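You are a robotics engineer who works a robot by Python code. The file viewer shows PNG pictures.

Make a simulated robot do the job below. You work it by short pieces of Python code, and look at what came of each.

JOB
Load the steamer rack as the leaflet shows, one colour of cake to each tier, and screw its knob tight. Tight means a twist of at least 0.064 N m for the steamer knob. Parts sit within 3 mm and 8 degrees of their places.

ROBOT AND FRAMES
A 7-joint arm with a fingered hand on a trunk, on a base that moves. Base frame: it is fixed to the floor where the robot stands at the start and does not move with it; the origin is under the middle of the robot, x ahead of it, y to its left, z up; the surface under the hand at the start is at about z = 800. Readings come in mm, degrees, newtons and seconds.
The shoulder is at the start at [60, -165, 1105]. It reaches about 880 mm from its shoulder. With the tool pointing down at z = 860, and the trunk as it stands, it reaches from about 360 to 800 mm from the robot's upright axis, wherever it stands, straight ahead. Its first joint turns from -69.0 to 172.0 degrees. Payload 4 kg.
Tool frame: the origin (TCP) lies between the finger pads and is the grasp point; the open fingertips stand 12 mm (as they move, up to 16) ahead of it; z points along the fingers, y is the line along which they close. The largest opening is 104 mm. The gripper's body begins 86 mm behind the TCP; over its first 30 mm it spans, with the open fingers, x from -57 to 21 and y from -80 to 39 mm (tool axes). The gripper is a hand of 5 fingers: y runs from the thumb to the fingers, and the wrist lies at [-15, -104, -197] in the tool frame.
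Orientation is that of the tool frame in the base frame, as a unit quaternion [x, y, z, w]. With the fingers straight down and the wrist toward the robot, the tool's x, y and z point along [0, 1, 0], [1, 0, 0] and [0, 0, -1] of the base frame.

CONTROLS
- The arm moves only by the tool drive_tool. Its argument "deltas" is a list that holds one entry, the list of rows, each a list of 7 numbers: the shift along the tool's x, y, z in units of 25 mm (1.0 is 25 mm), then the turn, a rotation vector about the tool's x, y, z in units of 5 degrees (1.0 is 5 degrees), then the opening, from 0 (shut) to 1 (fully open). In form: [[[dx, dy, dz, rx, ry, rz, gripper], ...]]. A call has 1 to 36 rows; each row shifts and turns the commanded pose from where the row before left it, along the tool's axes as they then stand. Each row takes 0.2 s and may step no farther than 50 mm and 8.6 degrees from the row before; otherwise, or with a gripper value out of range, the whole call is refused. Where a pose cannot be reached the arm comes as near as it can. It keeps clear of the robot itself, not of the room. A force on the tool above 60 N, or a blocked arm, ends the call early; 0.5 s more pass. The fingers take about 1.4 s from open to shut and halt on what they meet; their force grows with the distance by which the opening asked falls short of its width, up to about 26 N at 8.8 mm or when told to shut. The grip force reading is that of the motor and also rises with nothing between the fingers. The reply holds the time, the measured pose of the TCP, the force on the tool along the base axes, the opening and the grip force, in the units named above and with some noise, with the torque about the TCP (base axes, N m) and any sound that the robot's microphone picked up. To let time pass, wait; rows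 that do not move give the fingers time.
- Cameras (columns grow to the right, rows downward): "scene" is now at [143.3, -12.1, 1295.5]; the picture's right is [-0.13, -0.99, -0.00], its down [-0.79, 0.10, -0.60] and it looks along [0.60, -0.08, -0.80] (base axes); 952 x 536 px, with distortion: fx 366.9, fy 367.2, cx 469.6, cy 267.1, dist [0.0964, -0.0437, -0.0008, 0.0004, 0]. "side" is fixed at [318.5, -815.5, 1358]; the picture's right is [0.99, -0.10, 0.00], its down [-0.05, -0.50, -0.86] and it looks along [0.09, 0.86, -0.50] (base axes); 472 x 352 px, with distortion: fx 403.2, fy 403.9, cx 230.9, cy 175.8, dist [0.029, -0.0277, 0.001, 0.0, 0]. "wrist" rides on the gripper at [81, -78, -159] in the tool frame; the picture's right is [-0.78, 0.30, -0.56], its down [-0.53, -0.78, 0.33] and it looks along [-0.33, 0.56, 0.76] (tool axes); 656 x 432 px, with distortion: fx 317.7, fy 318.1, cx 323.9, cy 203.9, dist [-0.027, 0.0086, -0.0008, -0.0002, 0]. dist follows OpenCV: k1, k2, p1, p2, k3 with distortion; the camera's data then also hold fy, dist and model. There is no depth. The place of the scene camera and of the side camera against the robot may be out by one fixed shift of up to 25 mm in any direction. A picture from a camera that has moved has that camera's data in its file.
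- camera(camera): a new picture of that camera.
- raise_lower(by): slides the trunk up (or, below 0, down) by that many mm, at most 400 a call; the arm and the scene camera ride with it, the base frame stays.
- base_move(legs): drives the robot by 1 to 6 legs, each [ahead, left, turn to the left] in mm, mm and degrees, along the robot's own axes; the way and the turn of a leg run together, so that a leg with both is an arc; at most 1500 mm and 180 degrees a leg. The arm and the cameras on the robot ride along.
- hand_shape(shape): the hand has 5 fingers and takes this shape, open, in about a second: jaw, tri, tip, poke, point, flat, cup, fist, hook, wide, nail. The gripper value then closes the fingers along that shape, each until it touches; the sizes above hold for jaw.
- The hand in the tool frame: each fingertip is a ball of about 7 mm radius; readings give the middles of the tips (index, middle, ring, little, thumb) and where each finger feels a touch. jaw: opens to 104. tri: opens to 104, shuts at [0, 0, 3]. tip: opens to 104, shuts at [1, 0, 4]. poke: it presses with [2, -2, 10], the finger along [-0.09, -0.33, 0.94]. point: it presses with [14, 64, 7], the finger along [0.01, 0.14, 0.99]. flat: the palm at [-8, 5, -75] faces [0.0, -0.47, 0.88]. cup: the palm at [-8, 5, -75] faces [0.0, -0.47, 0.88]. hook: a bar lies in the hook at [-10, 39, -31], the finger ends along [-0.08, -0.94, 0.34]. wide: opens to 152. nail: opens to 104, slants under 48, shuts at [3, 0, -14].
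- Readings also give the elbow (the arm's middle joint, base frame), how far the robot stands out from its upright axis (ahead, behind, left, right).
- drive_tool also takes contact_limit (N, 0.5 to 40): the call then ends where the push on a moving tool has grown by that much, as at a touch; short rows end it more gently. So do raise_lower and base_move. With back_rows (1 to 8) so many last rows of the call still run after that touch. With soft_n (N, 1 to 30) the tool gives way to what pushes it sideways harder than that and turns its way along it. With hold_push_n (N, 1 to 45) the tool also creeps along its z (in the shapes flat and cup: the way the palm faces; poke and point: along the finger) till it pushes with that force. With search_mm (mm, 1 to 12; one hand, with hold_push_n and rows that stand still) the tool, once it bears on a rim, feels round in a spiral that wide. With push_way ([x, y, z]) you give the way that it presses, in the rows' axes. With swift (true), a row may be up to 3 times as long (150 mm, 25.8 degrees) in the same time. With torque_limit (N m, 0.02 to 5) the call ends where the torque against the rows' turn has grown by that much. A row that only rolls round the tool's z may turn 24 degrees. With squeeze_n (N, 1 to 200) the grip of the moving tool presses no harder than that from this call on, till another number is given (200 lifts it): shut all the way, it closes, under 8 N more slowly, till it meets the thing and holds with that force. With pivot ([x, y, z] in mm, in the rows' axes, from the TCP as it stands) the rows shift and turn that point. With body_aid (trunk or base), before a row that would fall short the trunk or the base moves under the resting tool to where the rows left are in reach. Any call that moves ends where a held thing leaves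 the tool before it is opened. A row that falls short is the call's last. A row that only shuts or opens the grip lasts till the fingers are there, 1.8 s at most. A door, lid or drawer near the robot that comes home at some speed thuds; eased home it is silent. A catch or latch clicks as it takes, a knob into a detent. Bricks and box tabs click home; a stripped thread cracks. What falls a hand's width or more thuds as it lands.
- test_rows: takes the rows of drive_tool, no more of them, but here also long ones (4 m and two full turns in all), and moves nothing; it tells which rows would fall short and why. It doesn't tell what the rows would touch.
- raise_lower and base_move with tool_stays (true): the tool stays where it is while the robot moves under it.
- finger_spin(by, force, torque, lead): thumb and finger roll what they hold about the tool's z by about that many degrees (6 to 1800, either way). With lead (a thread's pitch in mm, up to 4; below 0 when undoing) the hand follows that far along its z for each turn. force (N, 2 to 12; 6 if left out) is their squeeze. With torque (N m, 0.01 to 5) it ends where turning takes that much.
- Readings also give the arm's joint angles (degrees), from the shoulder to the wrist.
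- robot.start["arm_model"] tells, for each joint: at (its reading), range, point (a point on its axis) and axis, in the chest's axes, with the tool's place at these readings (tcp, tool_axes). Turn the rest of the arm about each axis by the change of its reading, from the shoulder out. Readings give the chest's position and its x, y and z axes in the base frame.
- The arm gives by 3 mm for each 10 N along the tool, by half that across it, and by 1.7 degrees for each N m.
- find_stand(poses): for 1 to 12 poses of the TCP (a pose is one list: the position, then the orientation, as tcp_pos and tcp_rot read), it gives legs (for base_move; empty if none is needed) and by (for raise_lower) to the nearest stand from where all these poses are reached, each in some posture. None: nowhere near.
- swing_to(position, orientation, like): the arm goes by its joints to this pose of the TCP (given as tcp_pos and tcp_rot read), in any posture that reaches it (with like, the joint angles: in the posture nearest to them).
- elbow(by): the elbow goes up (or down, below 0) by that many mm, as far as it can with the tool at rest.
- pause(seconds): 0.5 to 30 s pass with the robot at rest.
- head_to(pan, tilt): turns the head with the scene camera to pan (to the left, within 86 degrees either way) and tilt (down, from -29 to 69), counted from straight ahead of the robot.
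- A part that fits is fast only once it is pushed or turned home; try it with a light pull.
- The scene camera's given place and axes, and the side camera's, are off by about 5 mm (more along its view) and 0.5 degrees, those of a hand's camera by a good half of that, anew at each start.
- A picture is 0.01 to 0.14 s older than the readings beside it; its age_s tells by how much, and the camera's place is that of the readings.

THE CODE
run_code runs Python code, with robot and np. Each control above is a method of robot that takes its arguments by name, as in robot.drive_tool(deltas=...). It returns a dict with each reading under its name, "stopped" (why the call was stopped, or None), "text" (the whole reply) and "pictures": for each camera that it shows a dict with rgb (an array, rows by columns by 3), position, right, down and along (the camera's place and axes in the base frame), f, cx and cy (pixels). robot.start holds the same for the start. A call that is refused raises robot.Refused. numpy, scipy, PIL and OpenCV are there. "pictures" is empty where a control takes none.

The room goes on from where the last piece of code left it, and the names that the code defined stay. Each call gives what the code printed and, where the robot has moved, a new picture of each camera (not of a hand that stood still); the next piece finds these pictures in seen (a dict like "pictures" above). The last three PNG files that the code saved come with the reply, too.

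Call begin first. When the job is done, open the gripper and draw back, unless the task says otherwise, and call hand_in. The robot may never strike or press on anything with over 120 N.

Request:
begin()

```text
The code runs in /workdir/runs/start0.
t: 0.0
tcp_pos: [335.0, 184.7, 1221.8]
tcp_rot: [0.707, 0.707, 0.0, -0.001]
ft_force: [-0.8, -0.7, -0.4]
torque: [0.02, 0.02, -0.01]
grip_width: 103.5
grasp_force: 0.0
shape: jaw
fingertips: [[6.3, 57.9, 3.1], [-11.4, 60.1, 4.1], [-28.5, 59.5, -0.1], [-42.8, 57.2, -19.4], [0.4, -58.8, 1.7]]
joint angles: [132.4, -2.7, -69.6, 91.4, -83.8, 109.9, -83.8]
elbow: [304.5, -129.6, 1337.7]
trunk travel left (down, up): [-600.0, 310.0]
robot x, y, heading: [-0.6, -0.8, 0.1]
stands out: [411.0, 240.0, 240.0, 240.0]
chest position: [2.8, -0.6, 1105.0]
chest axes: [[1.0, 0.0, -0.0019], [0.0, 1.0, 0.0004], [0.0019, -0.0004, 1.0]]
head pan, tilt: [-7.3, 52.8]
at 0 s; pictures: scene, wrist, side
```

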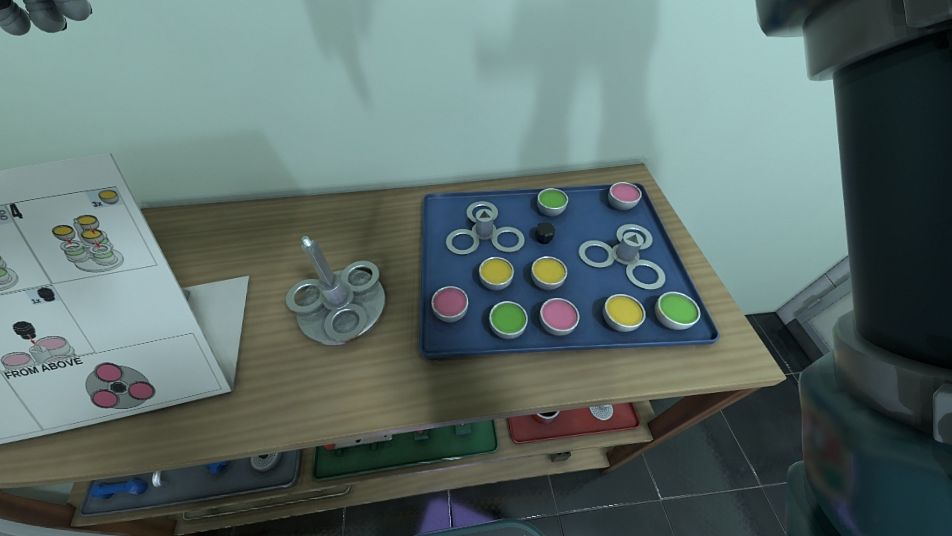

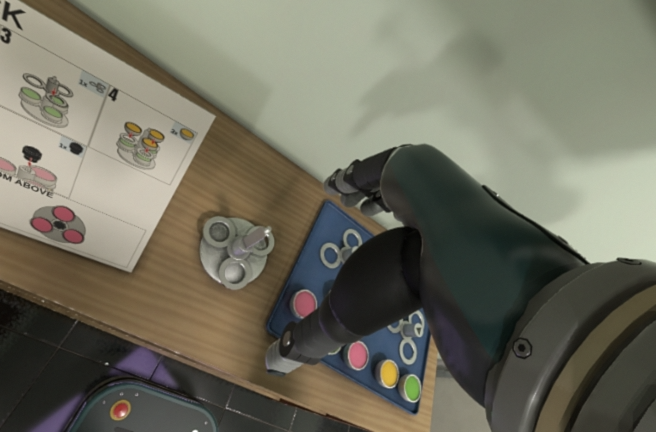

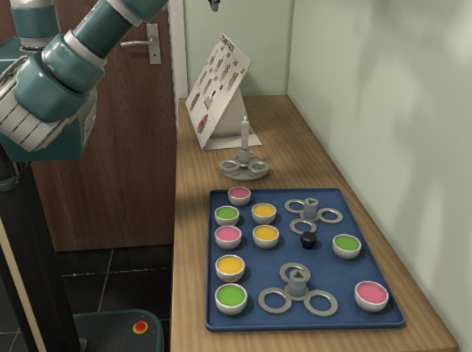

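```python
import numpy as np, cv2, json
from PIL import Image
print(robot.start.keys())
print(robot.start["arm_model"])
for k,v in robot.start["pictures"].items():
    print(k,{a:(b if a!='rgb' else b.shape) for a,b in v.items()})
r=robot.head_to(pan=42,tilt=45)
print(r['text'])
p=robot.camera(camera='scene')['pictures']['scene']
Image.fromarray(p['rgb']).resize((1904,1072),Image.LANCZOS).save('a.png')
```

```text
dict_keys(['stopped', 'text', 't', 'tcp_pos', 'tcp_rot', 'ft_force', 'torque', 'grip_width', 'grasp_force', 'shape', 'fingertips', 'joint angles', 'elbow', 'trunk travel left (down, up)', 'robot x, y, heading', 'stands out', 'chest position', 'chest axes', 'head pan, tilt', 'pictures', 'arm_model'])
{'at': [132.41, -2.72, -69.57, 91.42, -83.76, 109.95, -83.75], 'range': [[-66.0, 170.0], [-23.0, 147.0], [-147.0, 147.0], [2.0, 144.0], [-164.0, 164.0], [-115.0, 115.0], [-172.0, 172.0]], 'point': [[57.9, -94.6, 0.1], [57.9, -164.6, 0.1], [133.0, -159.7, 68.9], [302.9, -129.6, 234.1], [288.1, -32.5, 269.2], [225.6, 170.9, 314.9], [258.8, 170.8, 271.1]], 'axis': [[0.0, -1.0, 0.0004], [0.6758, -0.0003, -0.7371], [0.7363, 0.0478, 0.675], [-0.6211, -0.3484, 0.7021], [-0.2869, 0.9347, 0.21], [-0.7926, -0.1084, -0.6001], [0.6037, -0.0006, -0.7972]], 'slides': [False, False, False, False, False, False, False], 'tcp': [330.6, 185.8, 117.9], 'tool_axes': [[0.0007, 1.0, -0.0002], [1.0, -0.0007, 0.0024], [0.0024, -0.0002, -1.0]]}
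scene {'position': array([ 143.3,  -12.1, 1295.5]), 'right': array([-1.269e-01, -9.919e-01, -1.000e-04]), 'down': array([-0.7914,  0.1013, -0.6028]), 'along': array([ 0.598 , -0.0764, -0.7979]), 'f': 366.9, 'cx': 469.6, 'cy': 267.1, 'fy': 367.2, 'dist': array([ 0.0964, -0.0437, -0.0008,  0.0004,  0.    ]), 'model': 'radial', 'age_s': 0.027, 'rgb': (536, 952, 3)}
wrist {'position': array([ 256.6,  266.2, 1381.2]), 'right': array([ 0.2964, -0.7764,  0.5561]), 'down': array([-0.7774, -0.5345, -0.3318]), 'along': array([ 0.5548, -0.334 , -0.762 ]), 'f': 317.7, 'cx': 323.9, 'cy': 203.9, 'fy': 318.1, 'dist': array([-0.027 ,  0.0086, -0.0008, -0.0002,  0.    ]), 'model': 'radial', 'age_s': 0.048, 'rgb': (432, 656, 3)}
side {'position': array([ 318.5, -815.5, 1358. ]), 'right': array([ 0.9946, -0.1034,  0.    ]), 'down': array([-0.0521, -0.5013, -0.8637]), 'along': array([ 0.0893,  0.8591, -0.504 ]), 'f': 403.2, 'cx': 230.9, 'cy': 175.8, 'fy': 403.9, 'dist': array([ 0.029 , -0.0277,  0.001 ,  0.    ,  0.    ]), 'model': 'radial', 'age_s': 0.108, 'rgb': (352, 472, 3)}
t: 1.6
tcp_pos: [335.3, 184.4, 1221.6]
tcp_rot: [0.707, 0.707, 0.0, -0.001]
ft_force: [1.0, 0.6, 0.9]
torque: [0.01, 0.0, -0.03]
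grip_width: 103.5
grasp_force: 0.1
shape: jaw
fingertips: [[6.3, 57.9, 3.1], [-11.4, 60.1, 4.1], [-28.5, 59.5, -0.1], [-42.8, 57.2, -19.4], [0.4, -58.8, 1.7]]
joint angles: [132.3, -2.7, -69.6, 91.5, -83.7, 109.9, -83.8]
elbow: [307.4, -131.4, 1339.8]
trunk travel left (down, up): [-600.0, 310.0]
robot x, y, heading: [-0.6, -0.8, 0.1]
stands out: [412.0, 240.0, 240.0, 240.0]
chest position: [2.8, -0.6, 1105.0]
chest axes: [[1.0, 0.0, -0.0019], [0.0, 1.0, 0.0003], [0.0019, -0.0003, 1.0]]
head pan, tilt: [42.0, 45.0]
at 2 s; pictures: scene, wrist, side, a.png
```

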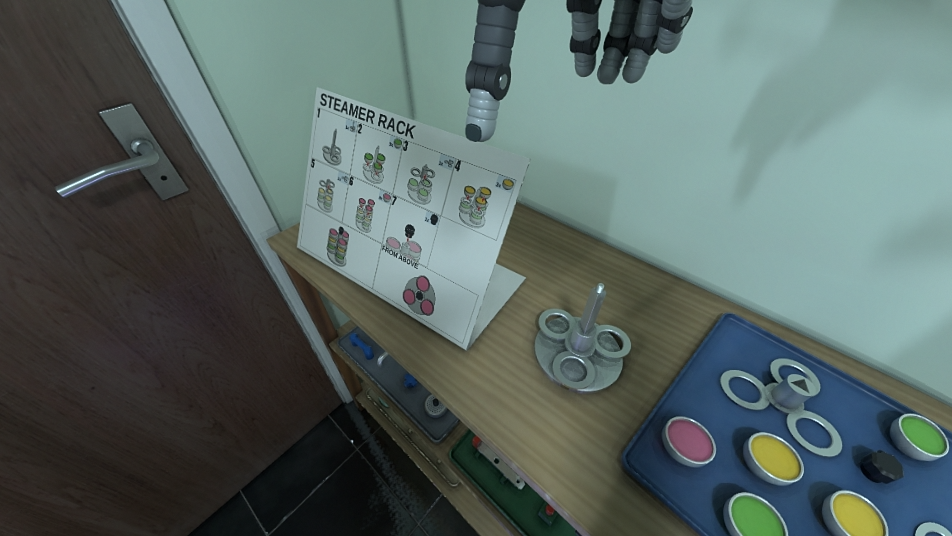

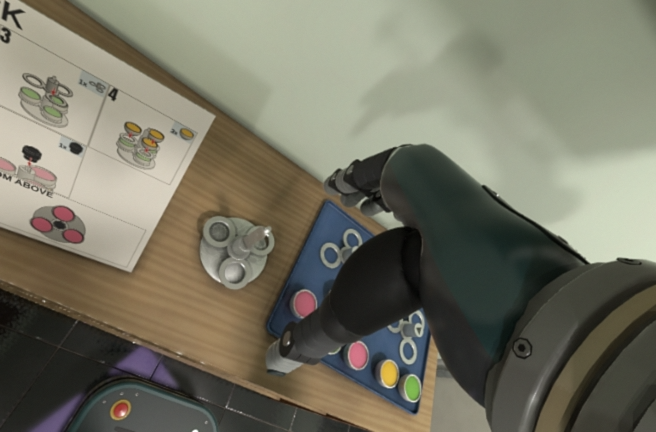

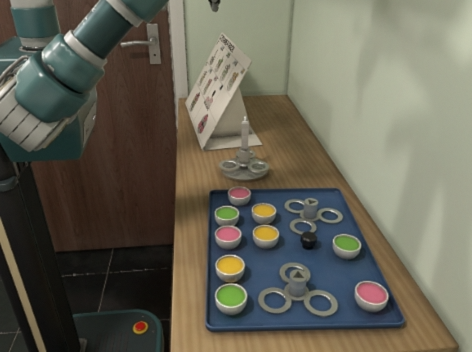

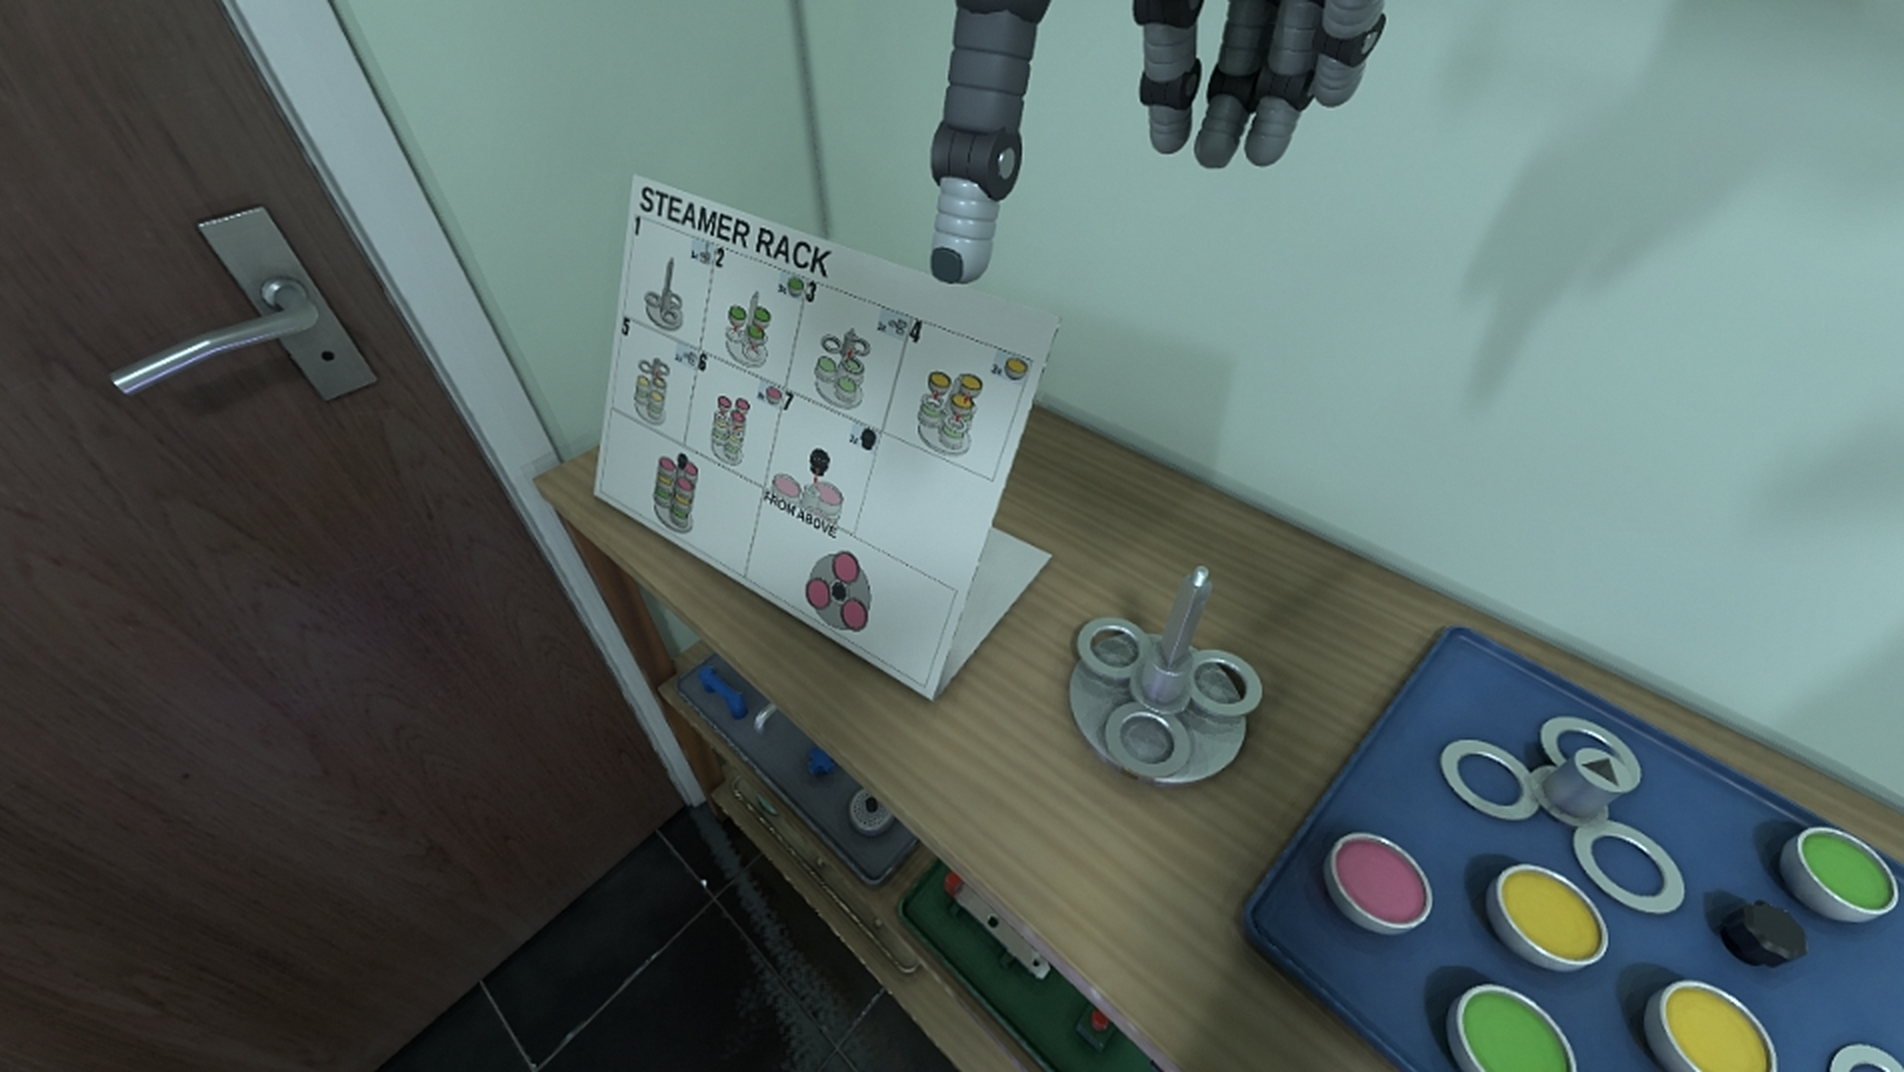

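```python
from scipy.spatial.transform import Rotation as Rot
from scipy.optimize import least_squares
np.set_printoptions(precision=2,suppress=True,linewidth=160)
def Kmat(p): return np.array([[p['f'],0,p['cx']],[0,p.get('fy',p['f']),p['cy']],[0,0,1.]])
def Rc(p): return np.array([p['right'],p['down'],p['along']],float)
def ray(p,uv):
    uv=np.array(uv,float).reshape(-1,1,2)
    n=cv2.undistortPointsIter(uv,Kmat(p),np.array(p['dist'],float),None,None,(3,50,1e-9)).reshape(-1,2)
    d=np.c_[n,np.ones(len(n))]@Rc(p)
    return d/np.linalg.norm(d,axis=1)[:,None]
def onz(p,uv,z):
    d=ray(p,uv); o=np.array(p['position'],float)
    return (o+d*((z-o[2])/d[:,2])[:,None]).squeeze()
def proj(p,X):
    X=np.array(X,float).reshape(-1,3)
    c=(X-np.array(p['position']))@Rc(p).T
    uv,_=cv2.projectPoints(c,np.zeros(3),np.zeros(3),Kmat(p),np.array(p['dist'],float))
    return uv.reshape(-1,2).squeeze()
def tri(obs):
    A=np.zeros((3,3));b=np.zeros(3)
    for p,uv in obs:
        d=ray(p,uv)[0];M=np.eye(3)-np.outer(d,d);A+=M;b+=M@np.array(p['position'])
    X=np.linalg.solve(A,b)
    return X,[float(np.linalg.norm(proj(p,X)-uv)) for p,uv in obs]
def crop(p,x0,y0,x1,y1,s,name,grid=0,marks=None):
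    im=Image.fromarray(p['rgb'] if isinstance(p,dict) else p).crop((x0,y0,x1,y1)).resize((int((x1-x0)*s),int((y1-y0)*s)),Image.BICUBIC)
    a=np.array(im)
    if grid:
        for x in range((x0//grid+1)*grid,x1,grid):
            X=int((x+.5-x0)*s);cv2.line(a,(X,0),(X,8),(255,255,0),1);cv2.putText(a,str(x),(X-12,20),0,.4,(255,255,0),1)
        for y in range((y0//grid+1)*grid,y1,grid):
            Y=int((y+.5-y0)*s);cv2.line(a,(0,Y),(8,Y),(255,255,0),1);cv2.putText(a,str(y),(10,Y+4),0,.4,(255,255,0),1)
    if marks is not None:
        for u,v in np.array(marks).reshape(-1,2):
            cv2.circle(a,(int((u+.5-x0)*s),int((v+.5-y0)*s)),1,(255,0,0),-1)
    if name: Image.fromarray(a).save(name)
    return a
S0=robot.start['pictures']; S1=p
und=cv2.undistort(p['rgb'],Kmat(p),np.array(p['dist']))
src=cv2.undistortPoints(np.array([[317,88],[529,159],[467,349],[297,247]],float).reshape(-1,1,2),Kmat(p),np.array(p['dist']),None,Kmat(p)).reshape(-1,2)
H=cv2.getPerspectiveTransform(src.astype('f'),np.array([[0,0],[1300,0],[1300,1000],[0,1000]],'f'))
Image.fromarray(cv2.warpPerspective(und,H,(1300,1000),flags=cv2.INTER_CUBIC)).save('a.png')
crop(S0['scene'],270,170,730,370,4,'b.png',20)
for name,a,b in [('post top',(306,240),(245,118)),('knob',(545,231),(309,237)),('pink1',(450,301),(239,192)),('green r',(678,308),(231,295)),('trayFR',(717,340),(207,329)),('trayFL',(422,357),(209,191))]:
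    print(name,tri([(S0['scene'],a),(S0['side'],b)]))
print(tri([(S0['scene'],(306,240)),(S0['wrist'],(268,231))]))
print(tri([(S0['scene'],(450,301)),(S0['wrist'],(304,302))]))
```

```text
post top (array([454.32, 141.55, 965.41]), [0.08628205810694975, 0.03654920136108021])
knob (array([ 543.18, -190.59,  839.18]), [0.5162570731763357, 0.4276268512253917])
pink1 (array([421.43, -19.79, 846.73]), [0.884041532425525, 0.5424525337683938])
green r (array([ 371.11, -332.58,  844.91]), [1.907459529183679, 1.5020038184088451])
trayFR (array([ 328.61, -377.1 ,  821.22]), [2.628570773630613, 2.03513272682138])
trayFL (array([352.43,  25.58, 825.04]), [0.6688011181012644, 0.3708810511885127])
(array([468.12, 148.45, 950.76]), [0.08512205356674031, 0.08023854617462706])
(array([444.53, -19.83, 811.02]), [0.3821585302217212, 0.3022370166903692])
at 2 s; pictures: a.png, b.png
```

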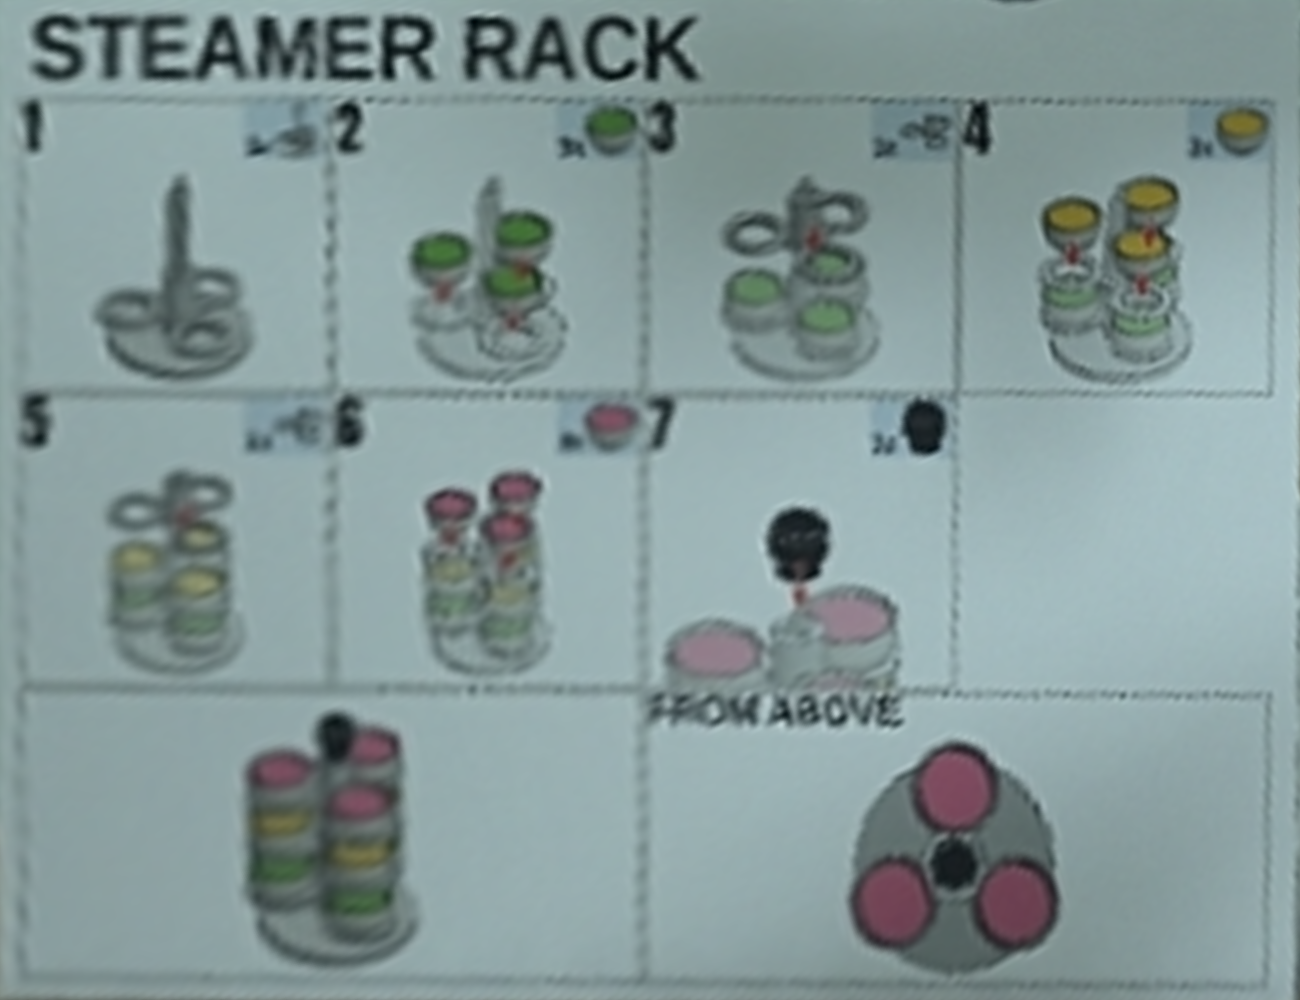

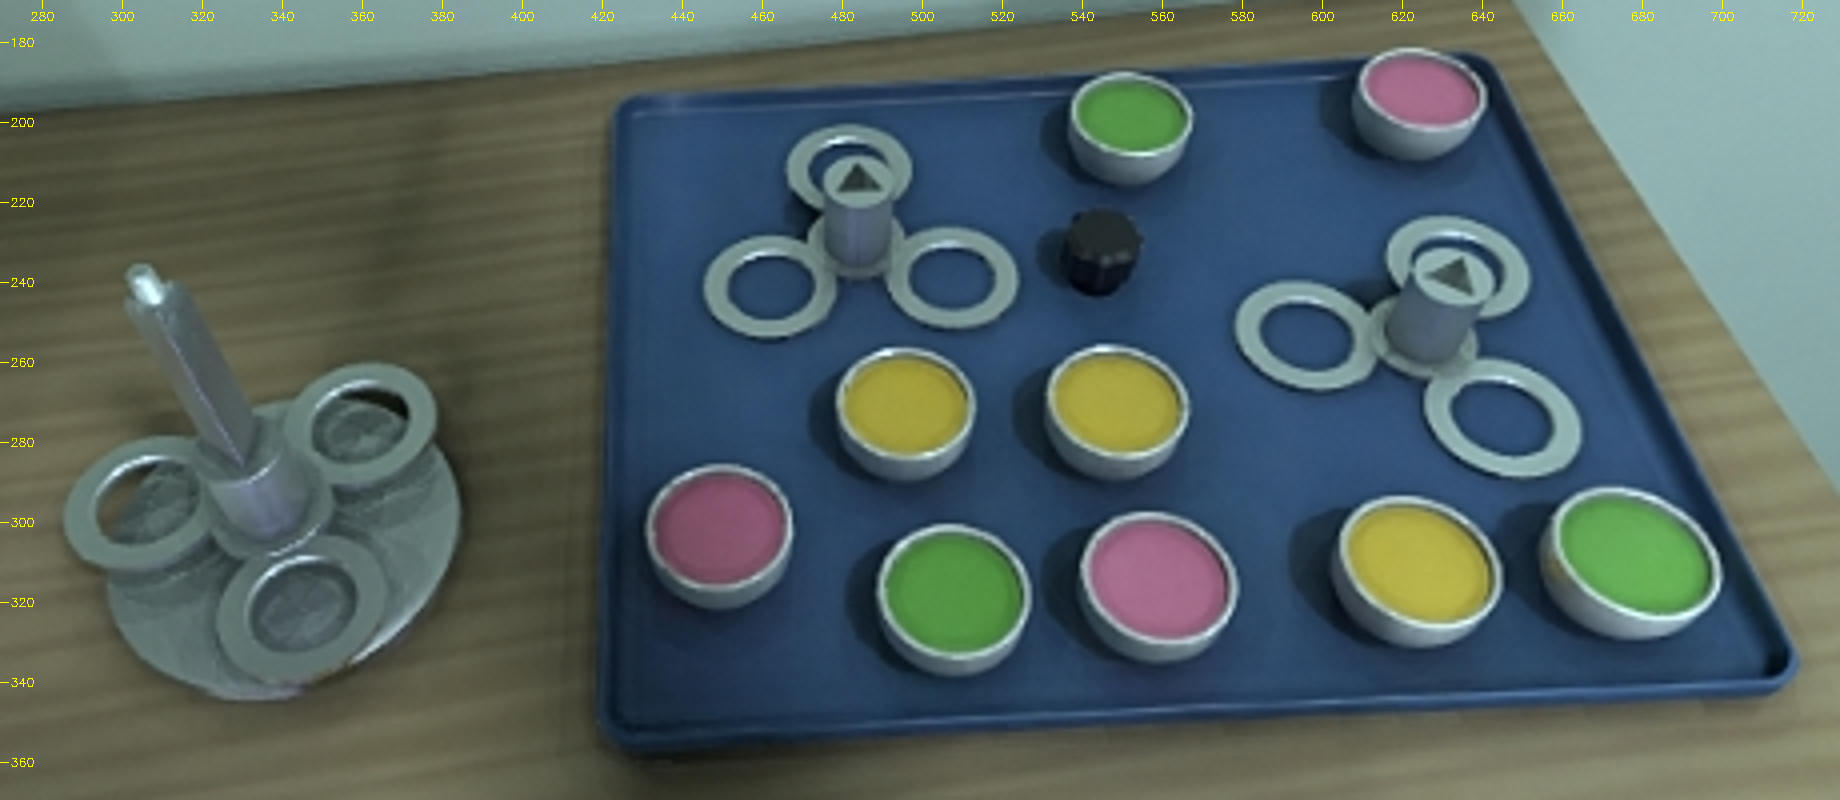

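```python
sc=S0['scene']
print('table',onz(sc,[(642,164),(785,379),(140,209),(0,480)],800))
print('leaflet',onz(sc,[(232,392),(249,276)],800), tri([(sc,(112,154)),(S0['wrist'],(215,117))]))
def cp(x,y,x0=270,y0=170,s=4): return (x0+x/s-.5,y0+y/s-.5)
print('rings',onz(sc,[cp(143,503),cp(362,425),cp(301,608)],822))
print('tier1',onz(sc,[cp(850,170),cp(770,286),cp(953,277)],806))
print('tier2',onz(sc,[cp(1457,267),cp(1308,335),cp(1503,418)],806))
cups={'g1':(1131,114),'p1':(1422,90),'y1':(906,402),'y2':(1117,400),'p2':(720,527),'g2':(954,590),'p3':(1159,579),'y3':(1420,561),'g3':(1635,553)}
for k,v in cups.items(): print(k,onz(sc,cp(*v),828))
print(onz(sc,[cp(836,402),cp(976,402)],828))
AM=robot.start['arm_model']
def fk(q,chest=None,full=False):
    R=np.eye(3);t=np.zeros(3);pts=[]
    for i in range(7):
        a=np.array(AM['axis'][i]);a=a/np.linalg.norm(a);pt=np.array(AM['point'][i])
        pts.append(R@pt+t)
        Ri=Rot.from_rotvec(a*np.radians(q[i]-AM['at'][i])).as_matrix()
        t=R@(pt-Ri@pt)+t;R=R@Ri
    P=R@np.array(AM['tcp'])+t;Rt=R@np.array(AM['tool_axes']).T
    if chest is not None:
        c,A=chest;A=np.array(A).T
        P=A@P+c;Rt=A@Rt;pts=[A@x+c for x in pts]
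    return (P,Rt,np.array(pts)) if full else (P,Rt)
print(fk(r['joint angles'],(r['chest position'],r['chest axes']),True))
def Ryaw(a,tx=0,ty=0):
    # a: base-frame direction (deg) of tool y (thumb->fingers); z down
    R0=np.array([[0,1,0],[1,0,0],[0,0,-1.]])
    return Rot.from_euler('z',a,degrees=True).as_matrix()@R0@Rot.from_rotvec(np.radians([tx,ty,0])).as_matrix()
def pose(P,R): return [float(x) for x in P]+[float(x) for x in Rot.from_matrix(R).as_quat()]
for a in range(-180,180,30):
    print(a,robot.find_stand(poses=[pose([470,140,850],Ryaw(a)),pose([470,140,1000],Ryaw(a))])['text'])
```

```text
table [[ 735.54 -449.61  800.  ]
 [ 277.36 -449.85  800.  ]
 [ 722.07  519.95  800.  ]
 [ 277.03  518.66  800.  ]]
leaflet [[350.88 274.96 800.  ]
 [541.91 296.96 800.  ]] (array([ 503.52,  296.33, 1059.96]), [1.0291681619797723, 0.8523241704435299])
rings [[476.86 194.62 822.  ]
 [503.13 116.18 822.  ]
 [423.66 133.3  822.  ]]
tier1 [[ 635.9   -98.55  806.  ]
 [ 569.11  -52.98  806.  ]
 [ 563.98 -134.01  806.  ]]
tier2 [[ 540.65 -352.65  806.  ]
 [ 511.95 -276.84  806.  ]
 [ 460.11 -338.9   806.  ]]
g1 [ 632.51 -228.21  828.  ]
p1 [ 629.36 -363.43  828.  ]
y1 [482.64 -97.68 828.  ]
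y2 [ 473.04 -180.44  828.  ]
p2 [434.23 -19.05 828.  ]
g2 [ 397.07 -100.43  828.  ]
p3 [ 392.46 -174.63  828.  ]
y3 [ 388.54 -269.17  828.  ]
g3 [ 382.8  -345.12  828.  ]
[[ 486.16  -70.14  828.  ]
 [ 479.12 -125.15  828.  ]]
(array([ 333.57,  185.07, 1221.38]), array([[-0.,  1., -0.],
       [ 1.,  0., -0.],
       [-0., -0., -1.]]), array([[  60.7 ,  -95.2 , 1104.96],
       [  60.7 , -165.2 , 1104.94],
       [ 136.06, -160.36, 1173.46],
       [ 306.61, -130.38, 1338.01],
       [ 291.89,  -33.27, 1373.09],
       [ 229.46,  170.14, 1418.86],
       [ 262.47,  170.07, 1374.91]]))
-180 legs: [[0.0, 75.0, 0.0], [0.0, 0.0, 15.0]]
by: 0.0
-150 legs: [[0.0, 225.0, 0.0]]
by: 0.0
-120 legs: [[0.0, 150.0, 0.0]]
by: 0.0
-90 legs: [[0.0, 75.0, 0.0]]
by: 0.0
-60 legs: []
by: 0.0
-30 legs: []
by: 0.0
0 legs: []
by: 0.0
30 legs: []
by: 0.0
60 legs: []
by: 0.0
90 legs: []
by: 0.0
120 legs: []
by: 0.0
150 legs: [[0.0, 150.0, 0.0]]
by: 0.0
at 2 s; pictures: scene, wrist, side
```

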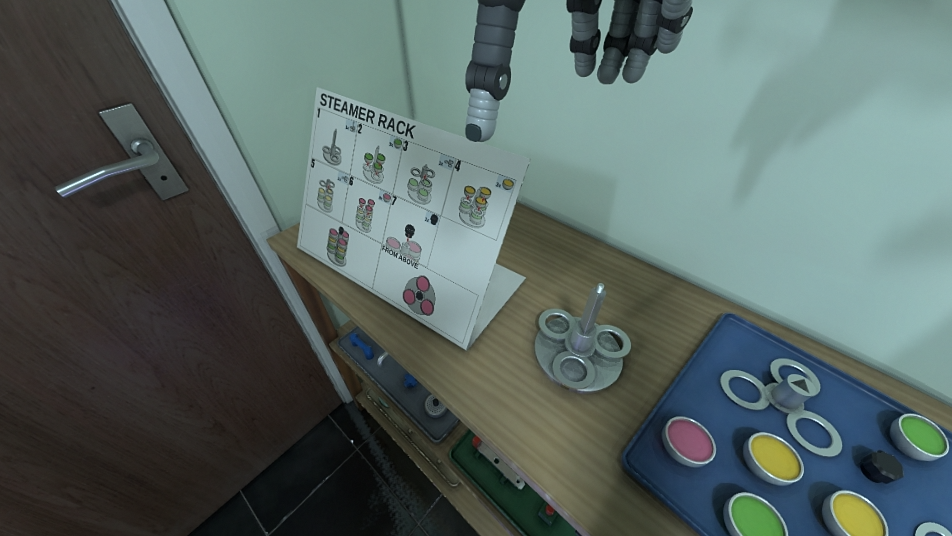

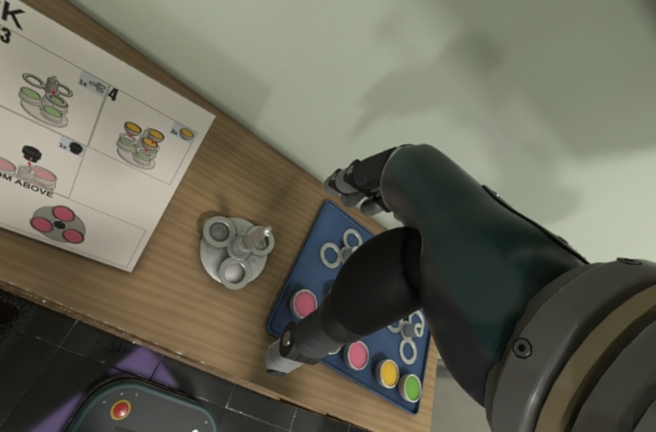

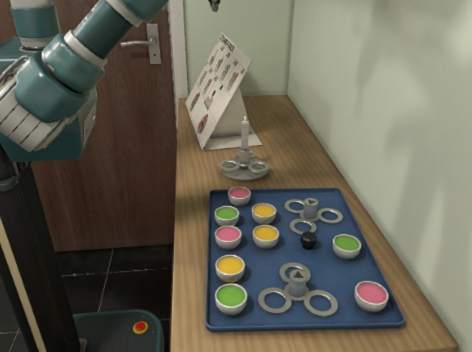

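```python
LAST={'r':r}
ST={'g':1.0}
def upd(r):
    if 'tcp_pos' in r: LAST['r']=r
    return r
def cur():
    r=LAST['r'];return np.array(r['tcp_pos'],float),Rot.from_quat(r['tcp_rot']).as_matrix()
def mkrows(P0,R0,way,g,step=20,rstep=6):
    rows=[];P,R=np.array(P0,float),R0
    for P1,R1 in way:
        P1=np.array(P1,float)
        rv=Rot.from_matrix(R.T@R1).as_rotvec()
        n=int(max(1,np.ceil(np.linalg.norm(P1-P)/step),np.ceil(np.degrees(np.linalg.norm(rv))/rstep)))
        dR=Rot.from_rotvec(rv/n).as_matrix();dP=(P1-P)/n
        for i in range(n):
            rows.append([float(x) for x in R.T@dP/25]+[float(x) for x in np.degrees(rv/n)/5]+[float(g)])
            R=R@dR
        P=P1;R=R1
    return rows
def yawof(R): return np.degrees(np.arctan2(R[1,1],R[0,1]))
def brief(r=None):
    r=r or LAST['r'];R=Rot.from_quat(r['tcp_rot']).as_matrix()
    print('t',r['t'],'P',r['tcp_pos'],'yaw %.1f'%yawof(R),'zax',np.round(R[:,2],3).tolist(),'F',r['ft_force'],'T',r['torque'],'w',r['grip_width'],'gf',r['grasp_force'],'q',r['joint angles'],'STOP:'+str(r['stopped']) if r['stopped'] else '')
    for l in r['text'].split('\n'):
        if any(w in l.lower() for w in ['sound','touch','heard','short','mean']): print('   ',l)
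def drive(rows,**kw):
    for i in range(0,len(rows),36):
        r=upd(robot.drive_tool(deltas=[rows[i:i+36]],**kw))
        if r['stopped']: break
    return r
def go(P,R=None,g=None,step=20,rstep=6,via=(),quiet=False,test=True,**kw):
    P0,R0=cur()
    if R is None:R=R0
    if g is not None: ST['g']=g
    rows=mkrows(P0,R0,list(via)+[(P,R)],ST['g'],step,rstep)
    r=drive(rows,**kw)
    if not quiet:
        brief(r);P1,R1=cur();print('   err',P1-np.array(P),np.degrees(Rot.from_matrix(R1@R.T).as_rotvec()))
    return r
def test(P,R,via=()):
    P0,R0=cur()
    rows=mkrows(P0,R0,list(via)+[(P,R)],ST['g'],45,8)
    t=robot.test_rows(deltas=[rows[:36]]);print(len(rows),t['text']);return t
DB=[]
def snap(c,tag=''):
    r=robot.camera(camera=c);p=r['pictures'][c];p=dict(p);p['cam']=c;p['tag']=tag
    rr=r if 'tcp_pos' in r else LAST['r']
    p['P']=np.array(rr['tcp_pos']);p['R']=Rot.from_quat(rr['tcp_rot']).as_matrix();p['r']={k:v for k,v in rr.items() if k!='pictures'}
    DB.append(p);return p
upd(robot.head_to(pan=-7,tilt=53))
print(robot.camera(camera='wrist')['text'])
test([400,-50,1050],Ryaw(0))
```

```text
taken
7 every row is in reach
fingertips at the last pose, as now bent (base frame): [[457.0, -43.0, 1048.0], [458.0, -60.0, 1047.0], [458.0, -77.0, 1051.0], [456.0, -92.0, 1070.0], [340.0, -49.0, 1049.0]]
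at 3 s; pictures: scene, wrist, side
```

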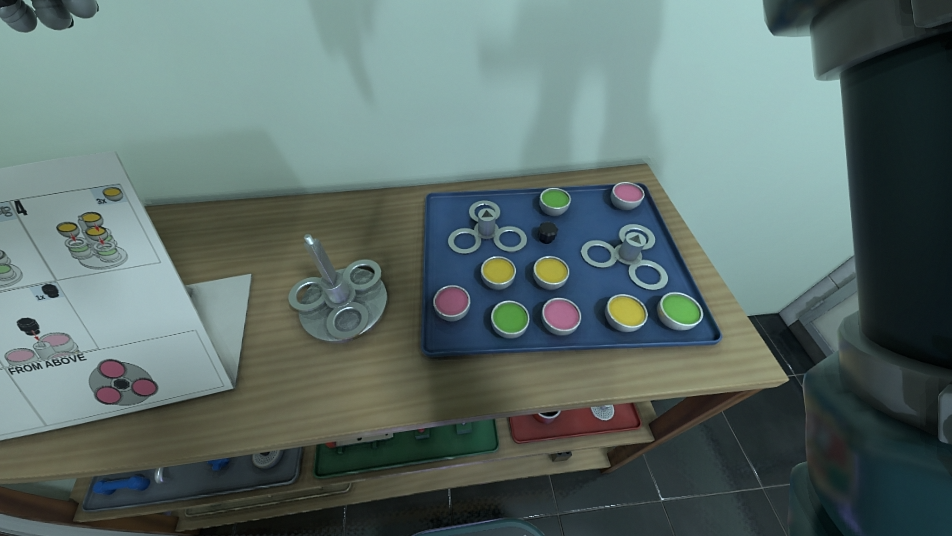

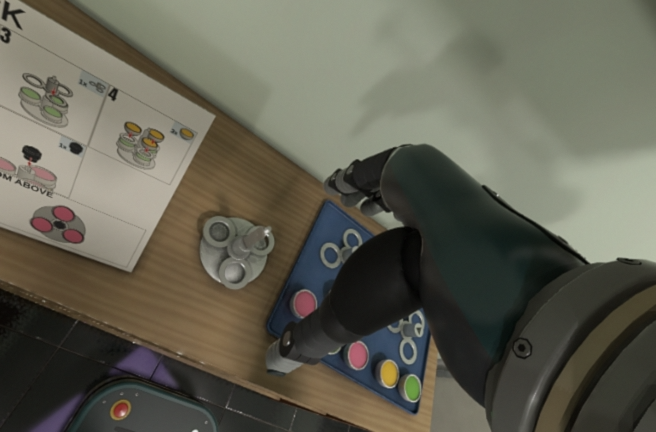

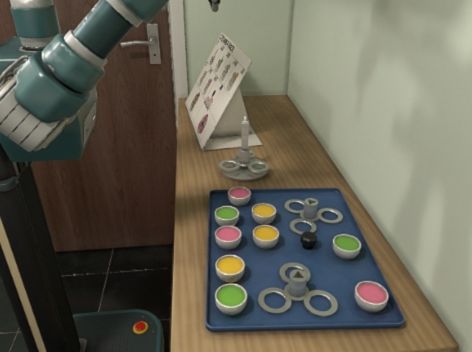

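```python
snap('scene','start');snap('wrist','start');snap('side','start')
go([400,0,1050],Ryaw(0),via=[([390,80,1180],Ryaw(0))])
print(upd(robot.hand_shape(shape='tri'))['text'])
snap('scene','s1');snap('wrist','s1');snap('side','s1')
```

```text
t 7.1 P [400.5, 0.2, 1051.2] yaw -0.2 zax [-0.001, 0.001, -1.0] F [-0.1, 0.3, 0.3] T [0.0, 0.01, -0.01] w 103.5 gf 0.1 q [125.4, 32.8, -93.7, 130.4, -93.9, 87.4, -82.2] 
   err [0.5 0.2 1.2] [ 0.08  0.08 -0.16]
t: 8.0
tcp_pos: [400.3, 0.2, 1051.3]
tcp_rot: [0.708, 0.706, 0.0, -0.001]
ft_force: [-0.1, 1.4, -0.4]
torque: [-0.01, 0.01, 0.0]
grip_width: 101.6
grasp_force: 0.1
shape: tri
fingertips: [[8.5, 58.2, 2.6], [-8.8, 59.3, 3.8], [-24.6, -7.4, -52.5], [-35.6, -8.8, -57.1], [0.4, -58.8, 1.7]]
joint angles: [125.4, 32.8, -93.7, 130.4, -93.9, 87.4, -82.2]
elbow: [302.4, -330.6, 1276.6]
trunk travel left (down, up): [-600.0, 310.0]
robot x, y, heading: [-0.6, -0.8, 0.1]
stands out: [476.0, 240.0, 240.0, 398.0]
chest position: [1.1, -1.6, 1105.1]
chest axes: [[1.0, 0.0, -0.0021], [0.0, 1.0, 0.0019], [0.0021, -0.0019, 1.0]]
head pan, tilt: [-6.9, 52.9]
at 8 s; pictures: scene, wrist, side
```

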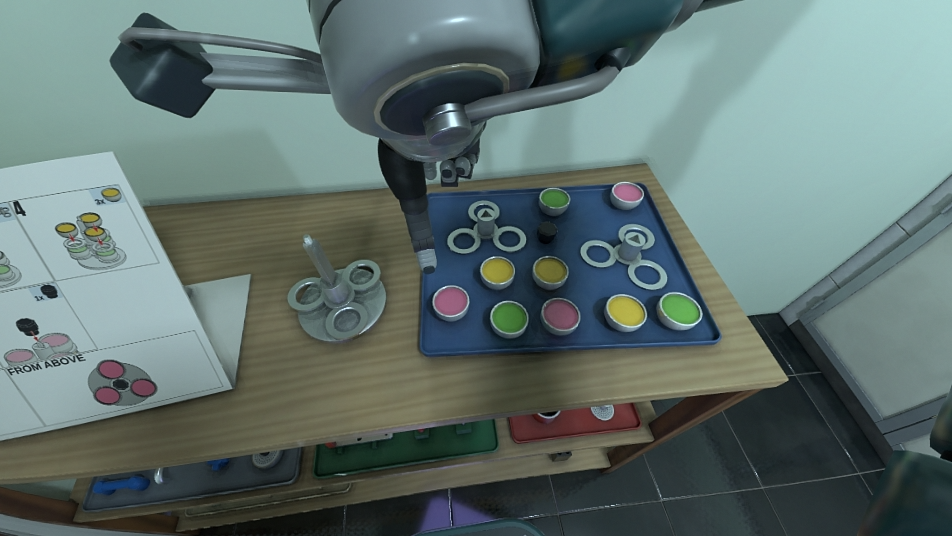

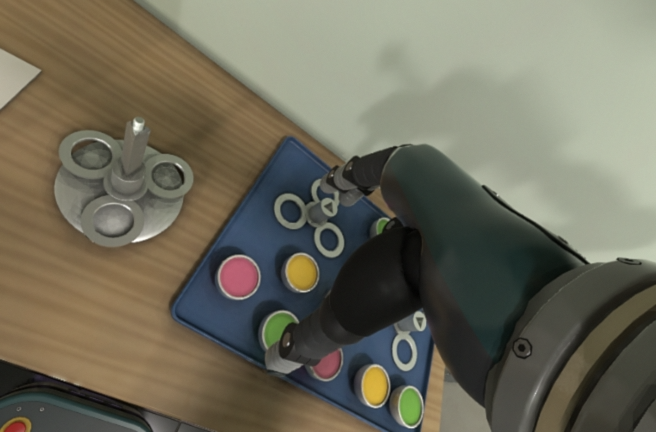

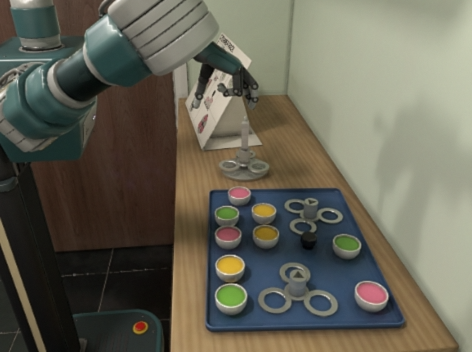

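```python
def sheet(ps,name,cols=3,s=1):
    ims=[cv2.resize(p['rgb'] if isinstance(p,dict) else p,None,fx=s,fy=s,interpolation=cv2.INTER_CUBIC) for p in ps]
    h=max(i.shape[0] for i in ims);w=max(i.shape[1] for i in ims)
    rows=(len(ims)+cols-1)//cols
    o=np.zeros((rows*h,cols*w,3),np.uint8)
    for k,i in enumerate(ims): o[k//cols*h:k//cols*h+i.shape[0],k%cols*w:k%cols*w+i.shape[1]]=i
    Image.fromarray(o).save(name)
W=[]
for k,(P,a) in enumerate([([450,-130,980],0),([450,-280,960],0),([500,-400,950],0),([520,-250,950],50),([500,-60,950],60),([500,-200,950],-40)]):
    go(P,Ryaw(a),step=25)
    robot.pause(seconds=.5)
    W.append(snap('wrist','sv%d'%k));snap('scene','sv%d'%k);snap('side','sv%d'%k)
sheet(W,'a.png')
```

```text
t 9.9 P [446.4, -130.5, 979.4] yaw 0.0 zax [-0.003, 0.003, -1.0] F [-0.4, -0.2, -0.5] T [-0.05, -0.02, 0.0] w 101.6 gf 0.1 q [115.6, 58.7, -102.2, 134.8, -109.9, 79.0, -101.4] 
   err [-3.6 -0.5 -0.6] [0.16 0.16 0.  ]
t 12.3 P [450.7, -280.1, 961.4] yaw 0.1 zax [0.004, -0.004, -1.0] F [0.0, -0.5, -0.6] T [0.01, 0.0, 0.03] w 101.6 gf 0.1 q [114.9, 84.7, -104.4, 129.9, -109.0, 70.9, -131.6] 
   err [ 0.7 -0.1  1.4] [-0.24 -0.24  0.08]
t 14.5 P [501.3, -397.8, 952.2] yaw 0.1 zax [0.001, 0.001, -1.0] F [-0.8, 0.1, 0.2] T [-0.03, -0.01, 0.01] w 101.6 gf 0.1 q [110.4, 87.7, -102.7, 108.5, -100.9, 62.6, -156.6] 
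   err [1.3 2.2 2.2] [ 0.08 -0.08  0.08]
t 16.2 P [507.2, -347.0, 950.2] yaw 17.4 zax [-0.002, -0.003, -1.0] F [-0.6, 0.0, 0.4] T [-0.03, 0.01, 0.02] w 101.6 gf 0.0 q [109.3, 84.2, -104.1, 108.8, -91.9, 57.6, -171.7] 
    out of reach, approached as far as the arm can: row 4 (row 4: joint 7 at its end (1 is at the shoulder); short by 12.0 mm and 5.0 degrees)
   err [-12.8 -97.    0.2] [ -0.22   0.08 -32.59]
t 18.1 P [503.5, -236.8, 950.4] yaw 32.6 zax [0.003, -0.004, -1.0] F [-0.7, -0.1, -0.2] T [-0.01, 0.04, -0.04] w 101.6 gf 0.0 q [106.6, 75.3, -102.2, 115.2, -90.1, 55.1, -171.6] 
    out of reach, approached as far as the arm can: row 5 (row 5: joint 7 at its end (1 is at the shoulder); short by 9.0 mm and 2.0 degrees)
   err [   3.5 -176.8    0.4] [ -0.17  -0.19 -27.39]
t 21.5 P [501.5, -199.4, 947.6] yaw -40.2 zax [0.003, -0.001, -1.0] F [1.4, 0.7, 0.3] T [0.0, 0.02, 0.01] w 101.6 gf 0.1 q [104.5, 54.1, -100.3, 122.8, -117.7, 98.0, -73.6] 
   err [ 1.5  0.6 -2.4] [-0.06 -0.15 -0.2 ]
at 22 s; pictures: scene, wrist, side, a.png
```

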